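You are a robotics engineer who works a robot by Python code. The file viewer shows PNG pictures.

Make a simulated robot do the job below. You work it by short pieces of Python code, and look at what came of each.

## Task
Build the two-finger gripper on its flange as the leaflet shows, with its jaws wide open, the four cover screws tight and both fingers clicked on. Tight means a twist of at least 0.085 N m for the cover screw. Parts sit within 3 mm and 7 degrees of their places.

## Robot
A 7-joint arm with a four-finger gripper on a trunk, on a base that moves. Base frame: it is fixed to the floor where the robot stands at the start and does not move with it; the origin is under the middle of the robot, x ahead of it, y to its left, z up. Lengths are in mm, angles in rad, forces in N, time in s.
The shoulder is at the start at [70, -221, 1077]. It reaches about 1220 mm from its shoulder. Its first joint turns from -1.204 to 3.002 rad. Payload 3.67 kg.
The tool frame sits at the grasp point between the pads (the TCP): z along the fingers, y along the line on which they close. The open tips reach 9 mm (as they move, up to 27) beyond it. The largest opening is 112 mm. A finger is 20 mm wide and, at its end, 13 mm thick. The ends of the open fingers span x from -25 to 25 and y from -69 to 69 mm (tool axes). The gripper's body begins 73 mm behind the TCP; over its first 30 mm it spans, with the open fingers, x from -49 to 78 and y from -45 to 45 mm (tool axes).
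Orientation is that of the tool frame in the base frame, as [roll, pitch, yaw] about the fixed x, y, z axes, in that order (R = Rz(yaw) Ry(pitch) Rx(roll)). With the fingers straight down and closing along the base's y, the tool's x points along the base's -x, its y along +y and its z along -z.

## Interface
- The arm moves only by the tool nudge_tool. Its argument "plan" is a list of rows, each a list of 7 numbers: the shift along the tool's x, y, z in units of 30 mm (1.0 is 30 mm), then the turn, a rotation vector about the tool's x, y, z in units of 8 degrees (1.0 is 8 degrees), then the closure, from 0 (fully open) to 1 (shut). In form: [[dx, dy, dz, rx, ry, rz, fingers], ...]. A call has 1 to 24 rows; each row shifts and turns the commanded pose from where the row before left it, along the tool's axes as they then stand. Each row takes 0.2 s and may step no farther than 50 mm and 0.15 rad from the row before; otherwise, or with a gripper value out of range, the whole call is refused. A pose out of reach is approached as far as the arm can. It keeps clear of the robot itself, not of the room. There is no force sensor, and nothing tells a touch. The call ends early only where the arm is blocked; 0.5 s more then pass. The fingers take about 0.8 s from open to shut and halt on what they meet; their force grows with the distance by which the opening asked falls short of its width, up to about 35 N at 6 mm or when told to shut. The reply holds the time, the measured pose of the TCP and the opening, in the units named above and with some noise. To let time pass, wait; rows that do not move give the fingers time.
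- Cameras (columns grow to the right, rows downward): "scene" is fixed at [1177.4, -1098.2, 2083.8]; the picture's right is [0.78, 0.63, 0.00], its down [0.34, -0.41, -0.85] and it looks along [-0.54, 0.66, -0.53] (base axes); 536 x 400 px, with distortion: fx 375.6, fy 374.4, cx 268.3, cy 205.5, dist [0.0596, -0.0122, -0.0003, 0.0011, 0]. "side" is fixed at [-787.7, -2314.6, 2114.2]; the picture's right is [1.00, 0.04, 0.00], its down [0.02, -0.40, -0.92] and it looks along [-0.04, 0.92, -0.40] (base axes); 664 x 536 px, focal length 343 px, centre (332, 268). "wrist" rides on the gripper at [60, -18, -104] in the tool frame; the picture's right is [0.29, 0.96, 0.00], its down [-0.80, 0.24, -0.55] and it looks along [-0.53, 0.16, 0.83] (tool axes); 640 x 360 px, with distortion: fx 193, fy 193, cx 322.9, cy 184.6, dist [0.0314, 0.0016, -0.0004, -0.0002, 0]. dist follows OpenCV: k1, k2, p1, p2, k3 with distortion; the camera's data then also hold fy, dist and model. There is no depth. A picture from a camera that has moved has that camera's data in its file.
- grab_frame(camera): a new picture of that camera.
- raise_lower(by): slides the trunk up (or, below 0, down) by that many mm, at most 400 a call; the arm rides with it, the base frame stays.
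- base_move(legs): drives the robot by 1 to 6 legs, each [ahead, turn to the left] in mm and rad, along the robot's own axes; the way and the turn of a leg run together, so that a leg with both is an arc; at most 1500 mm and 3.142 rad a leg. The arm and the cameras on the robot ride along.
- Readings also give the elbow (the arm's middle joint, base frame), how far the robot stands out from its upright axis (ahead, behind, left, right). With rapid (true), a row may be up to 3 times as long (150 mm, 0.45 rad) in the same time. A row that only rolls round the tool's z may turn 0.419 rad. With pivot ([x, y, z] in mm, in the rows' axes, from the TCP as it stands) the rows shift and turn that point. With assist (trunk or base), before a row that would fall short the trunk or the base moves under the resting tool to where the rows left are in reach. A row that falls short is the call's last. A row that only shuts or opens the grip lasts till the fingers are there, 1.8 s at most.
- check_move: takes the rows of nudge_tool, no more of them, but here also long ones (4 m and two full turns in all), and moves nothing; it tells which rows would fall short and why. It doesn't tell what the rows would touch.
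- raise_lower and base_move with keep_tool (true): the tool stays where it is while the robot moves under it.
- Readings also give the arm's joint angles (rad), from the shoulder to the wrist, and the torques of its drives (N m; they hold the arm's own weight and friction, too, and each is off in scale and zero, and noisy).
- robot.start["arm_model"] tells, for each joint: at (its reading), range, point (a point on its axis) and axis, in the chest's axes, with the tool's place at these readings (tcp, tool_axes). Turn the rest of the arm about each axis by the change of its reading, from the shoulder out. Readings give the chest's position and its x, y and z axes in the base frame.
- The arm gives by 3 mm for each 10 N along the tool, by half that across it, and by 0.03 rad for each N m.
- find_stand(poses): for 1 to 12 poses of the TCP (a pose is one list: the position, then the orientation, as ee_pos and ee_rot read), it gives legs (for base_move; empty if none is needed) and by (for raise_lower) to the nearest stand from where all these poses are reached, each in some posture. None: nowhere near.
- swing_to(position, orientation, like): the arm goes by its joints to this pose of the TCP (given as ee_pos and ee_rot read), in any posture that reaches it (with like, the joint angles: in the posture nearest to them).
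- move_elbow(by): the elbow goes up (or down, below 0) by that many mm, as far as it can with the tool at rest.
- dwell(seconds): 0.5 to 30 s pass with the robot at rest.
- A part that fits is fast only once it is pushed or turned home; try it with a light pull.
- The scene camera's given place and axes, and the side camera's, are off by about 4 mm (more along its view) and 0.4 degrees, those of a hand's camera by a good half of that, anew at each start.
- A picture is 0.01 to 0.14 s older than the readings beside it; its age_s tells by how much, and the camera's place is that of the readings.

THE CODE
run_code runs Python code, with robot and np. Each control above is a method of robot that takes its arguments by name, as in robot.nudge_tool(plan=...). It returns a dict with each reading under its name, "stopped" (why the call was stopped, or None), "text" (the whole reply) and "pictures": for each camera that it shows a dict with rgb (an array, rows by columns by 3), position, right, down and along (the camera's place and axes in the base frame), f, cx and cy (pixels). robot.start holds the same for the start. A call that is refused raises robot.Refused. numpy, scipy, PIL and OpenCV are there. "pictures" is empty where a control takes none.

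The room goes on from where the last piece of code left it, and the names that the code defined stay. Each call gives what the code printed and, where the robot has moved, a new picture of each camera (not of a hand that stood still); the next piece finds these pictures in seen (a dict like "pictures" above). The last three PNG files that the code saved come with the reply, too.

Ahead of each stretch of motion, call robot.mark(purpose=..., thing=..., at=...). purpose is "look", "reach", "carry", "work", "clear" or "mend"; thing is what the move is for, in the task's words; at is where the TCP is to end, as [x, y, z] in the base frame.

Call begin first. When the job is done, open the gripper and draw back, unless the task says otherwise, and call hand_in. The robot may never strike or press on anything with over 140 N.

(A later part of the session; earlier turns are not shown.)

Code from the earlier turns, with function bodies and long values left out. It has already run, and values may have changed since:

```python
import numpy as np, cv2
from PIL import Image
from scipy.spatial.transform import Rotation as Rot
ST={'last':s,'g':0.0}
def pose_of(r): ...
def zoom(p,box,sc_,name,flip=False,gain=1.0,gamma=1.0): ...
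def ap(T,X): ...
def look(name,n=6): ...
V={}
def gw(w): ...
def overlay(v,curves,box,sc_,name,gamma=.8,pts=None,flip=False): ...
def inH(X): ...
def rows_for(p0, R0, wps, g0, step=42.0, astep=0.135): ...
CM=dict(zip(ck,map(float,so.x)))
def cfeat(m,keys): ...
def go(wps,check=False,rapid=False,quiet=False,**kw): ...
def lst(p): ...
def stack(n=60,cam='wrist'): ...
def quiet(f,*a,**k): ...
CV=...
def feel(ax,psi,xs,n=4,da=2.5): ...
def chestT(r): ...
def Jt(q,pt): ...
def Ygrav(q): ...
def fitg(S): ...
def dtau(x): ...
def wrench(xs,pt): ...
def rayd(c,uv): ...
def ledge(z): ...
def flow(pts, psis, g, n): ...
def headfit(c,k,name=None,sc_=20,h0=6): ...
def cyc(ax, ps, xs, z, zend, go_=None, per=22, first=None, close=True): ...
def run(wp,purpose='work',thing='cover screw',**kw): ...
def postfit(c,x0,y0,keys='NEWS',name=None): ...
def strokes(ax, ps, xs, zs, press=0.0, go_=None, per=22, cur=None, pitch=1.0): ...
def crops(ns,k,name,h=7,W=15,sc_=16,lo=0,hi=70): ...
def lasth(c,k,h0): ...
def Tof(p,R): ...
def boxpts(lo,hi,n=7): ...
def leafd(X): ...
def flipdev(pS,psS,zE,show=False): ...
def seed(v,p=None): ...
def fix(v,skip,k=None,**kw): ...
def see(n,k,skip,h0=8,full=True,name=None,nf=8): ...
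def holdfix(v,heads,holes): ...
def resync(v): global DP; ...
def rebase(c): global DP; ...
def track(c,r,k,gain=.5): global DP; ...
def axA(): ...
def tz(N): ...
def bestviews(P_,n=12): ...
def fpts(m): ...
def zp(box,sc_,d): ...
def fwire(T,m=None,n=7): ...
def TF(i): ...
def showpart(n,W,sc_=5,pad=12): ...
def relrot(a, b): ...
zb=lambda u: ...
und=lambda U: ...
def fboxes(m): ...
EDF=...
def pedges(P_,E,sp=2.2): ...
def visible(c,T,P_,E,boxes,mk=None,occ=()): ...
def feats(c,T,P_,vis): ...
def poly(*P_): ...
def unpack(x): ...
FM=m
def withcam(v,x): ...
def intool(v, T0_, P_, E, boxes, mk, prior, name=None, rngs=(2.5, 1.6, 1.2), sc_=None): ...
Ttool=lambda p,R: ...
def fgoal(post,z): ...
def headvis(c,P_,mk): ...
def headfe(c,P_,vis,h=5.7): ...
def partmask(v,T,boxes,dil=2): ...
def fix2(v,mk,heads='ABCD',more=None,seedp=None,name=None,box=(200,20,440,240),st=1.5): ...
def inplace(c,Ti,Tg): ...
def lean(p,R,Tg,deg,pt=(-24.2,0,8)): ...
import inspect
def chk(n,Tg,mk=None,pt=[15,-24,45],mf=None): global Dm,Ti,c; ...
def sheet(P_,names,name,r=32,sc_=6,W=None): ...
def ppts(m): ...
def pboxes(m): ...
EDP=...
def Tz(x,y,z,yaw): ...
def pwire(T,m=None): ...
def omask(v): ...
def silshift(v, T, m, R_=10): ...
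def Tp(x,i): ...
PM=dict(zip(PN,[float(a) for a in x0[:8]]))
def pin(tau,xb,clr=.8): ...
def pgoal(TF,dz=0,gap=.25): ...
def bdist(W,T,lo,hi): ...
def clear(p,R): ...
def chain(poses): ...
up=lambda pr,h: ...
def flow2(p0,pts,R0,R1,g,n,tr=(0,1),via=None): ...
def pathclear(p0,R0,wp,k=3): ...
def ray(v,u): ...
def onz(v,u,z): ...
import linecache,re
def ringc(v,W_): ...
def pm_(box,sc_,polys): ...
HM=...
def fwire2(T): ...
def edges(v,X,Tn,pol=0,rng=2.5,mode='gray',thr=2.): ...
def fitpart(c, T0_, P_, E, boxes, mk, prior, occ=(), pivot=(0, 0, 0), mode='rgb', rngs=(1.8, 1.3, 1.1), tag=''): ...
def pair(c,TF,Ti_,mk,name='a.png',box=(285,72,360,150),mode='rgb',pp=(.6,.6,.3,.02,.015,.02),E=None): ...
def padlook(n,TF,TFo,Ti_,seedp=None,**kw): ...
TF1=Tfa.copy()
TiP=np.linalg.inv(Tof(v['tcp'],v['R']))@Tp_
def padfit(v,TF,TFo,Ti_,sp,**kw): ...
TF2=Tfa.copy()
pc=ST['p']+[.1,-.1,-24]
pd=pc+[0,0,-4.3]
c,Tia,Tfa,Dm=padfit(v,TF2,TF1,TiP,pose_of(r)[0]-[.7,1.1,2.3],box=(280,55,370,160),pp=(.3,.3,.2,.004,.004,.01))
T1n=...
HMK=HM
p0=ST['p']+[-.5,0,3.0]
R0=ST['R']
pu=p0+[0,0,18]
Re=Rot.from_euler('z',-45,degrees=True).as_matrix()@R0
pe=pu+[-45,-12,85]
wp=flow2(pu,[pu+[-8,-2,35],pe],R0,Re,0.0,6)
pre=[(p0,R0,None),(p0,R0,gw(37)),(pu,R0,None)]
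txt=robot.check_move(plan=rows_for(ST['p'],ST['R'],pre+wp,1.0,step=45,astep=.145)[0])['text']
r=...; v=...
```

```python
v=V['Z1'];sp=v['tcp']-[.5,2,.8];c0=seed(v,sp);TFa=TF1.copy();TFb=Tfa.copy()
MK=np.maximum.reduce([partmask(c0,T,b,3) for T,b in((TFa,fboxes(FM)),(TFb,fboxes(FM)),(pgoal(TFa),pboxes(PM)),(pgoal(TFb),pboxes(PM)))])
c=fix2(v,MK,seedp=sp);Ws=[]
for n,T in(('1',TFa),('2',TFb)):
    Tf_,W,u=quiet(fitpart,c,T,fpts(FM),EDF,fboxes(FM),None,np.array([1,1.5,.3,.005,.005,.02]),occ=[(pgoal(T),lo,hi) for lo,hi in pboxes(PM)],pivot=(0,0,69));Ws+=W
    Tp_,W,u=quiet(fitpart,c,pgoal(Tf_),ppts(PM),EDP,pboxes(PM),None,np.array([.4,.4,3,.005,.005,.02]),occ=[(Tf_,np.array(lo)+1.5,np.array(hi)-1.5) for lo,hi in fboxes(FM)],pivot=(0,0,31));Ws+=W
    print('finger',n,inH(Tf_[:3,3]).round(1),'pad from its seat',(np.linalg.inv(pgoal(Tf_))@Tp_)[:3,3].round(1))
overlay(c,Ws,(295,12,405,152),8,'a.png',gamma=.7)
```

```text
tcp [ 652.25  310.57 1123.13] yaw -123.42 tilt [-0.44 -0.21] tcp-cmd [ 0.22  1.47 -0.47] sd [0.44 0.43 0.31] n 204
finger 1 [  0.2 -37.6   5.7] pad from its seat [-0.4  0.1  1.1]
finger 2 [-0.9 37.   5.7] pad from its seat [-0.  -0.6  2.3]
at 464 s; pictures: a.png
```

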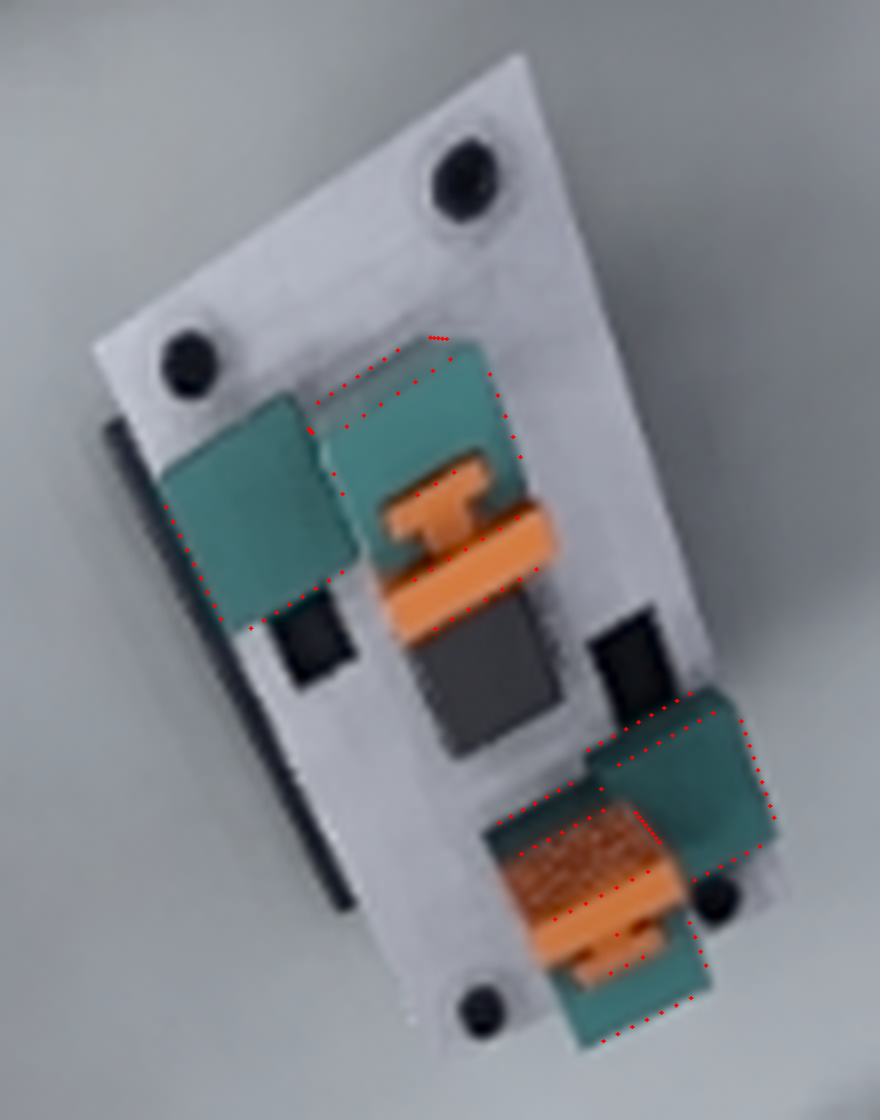

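```python
for k in('R5','R6'):
    cc=CV[k];mk=cv2.dilate(np.maximum(HMK,partmask(cc,Tof(cc['tcp'],cc['R'])@TiP,pboxes(PM))),np.ones((3,3),np.uint8))
    Tf_,W,u=quiet(fitpart,cc,TF1,fpts(FM),EDF,fboxes(FM),mk,np.array([1,1.5,.3,.005,.005,.02]),occ=[(pgoal(TF1),lo,hi) for lo,hi in pboxes(PM)],pivot=(0,0,69))
    Tp_,W,u=quiet(fitpart,cc,pgoal(Tf_),ppts(PM),EDP,pboxes(PM),mk,np.array([.4,.4,3,.005,.005,.02]),pivot=(0,0,31));print(k,(np.linalg.inv(pgoal(Tf_))@Tp_)[:3,3].round(1))
s=robot.grab_frame(camera='scene')['pictures']['scene'];s0=robot.start['pictures']['scene']
Image.fromarray(np.hstack([s0['rgb'][130:400,290:536],s['rgb'][130:400,290:536]])).resize((1476,810),Image.LANCZOS).save('a.png')
```

```text
R5 [0.2 0.3 1.3]
R6 [-0.1  0.3  1.4]
at 464 s; pictures: a.png
```

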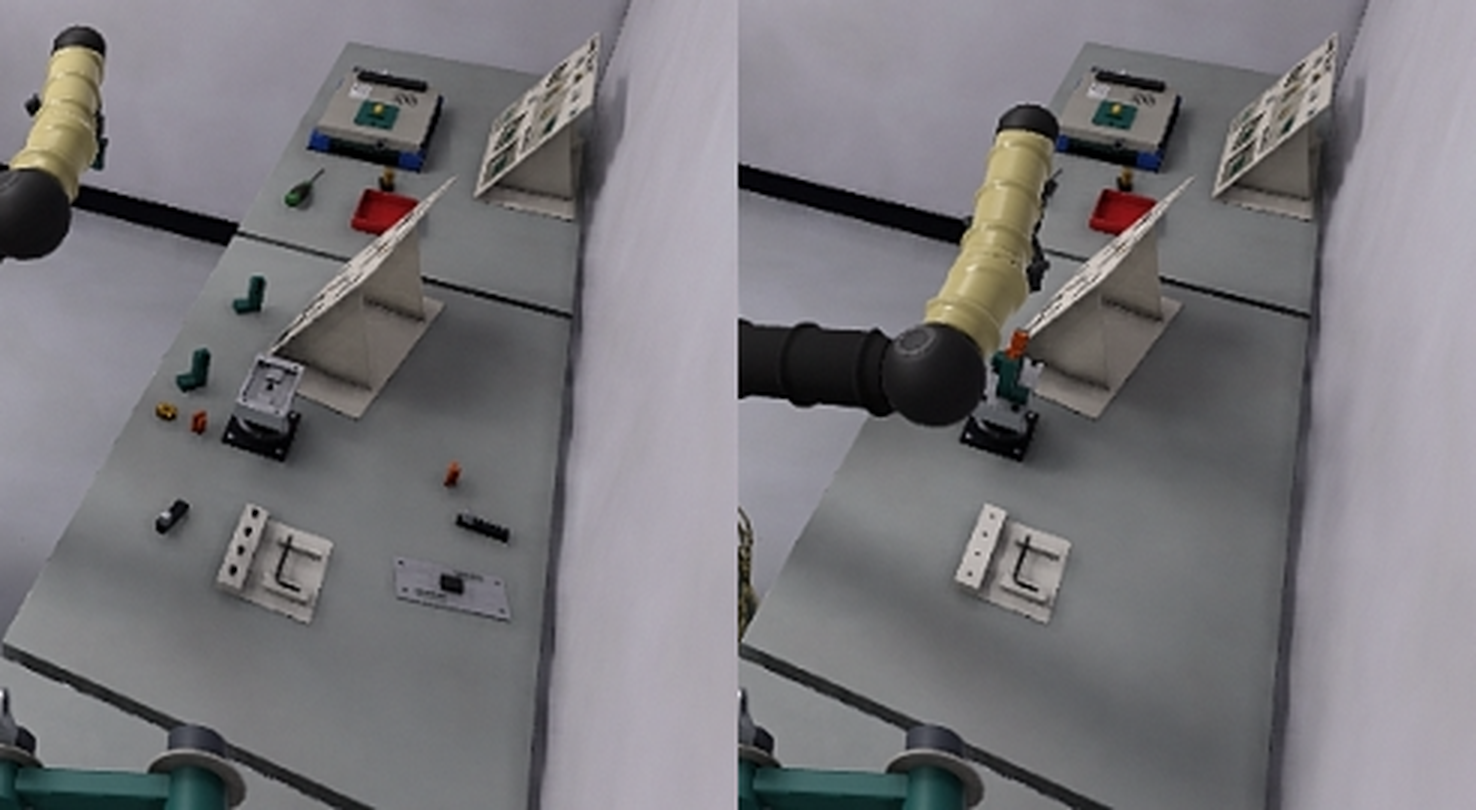

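Request:
hand_in()

```text
Handed in.
```

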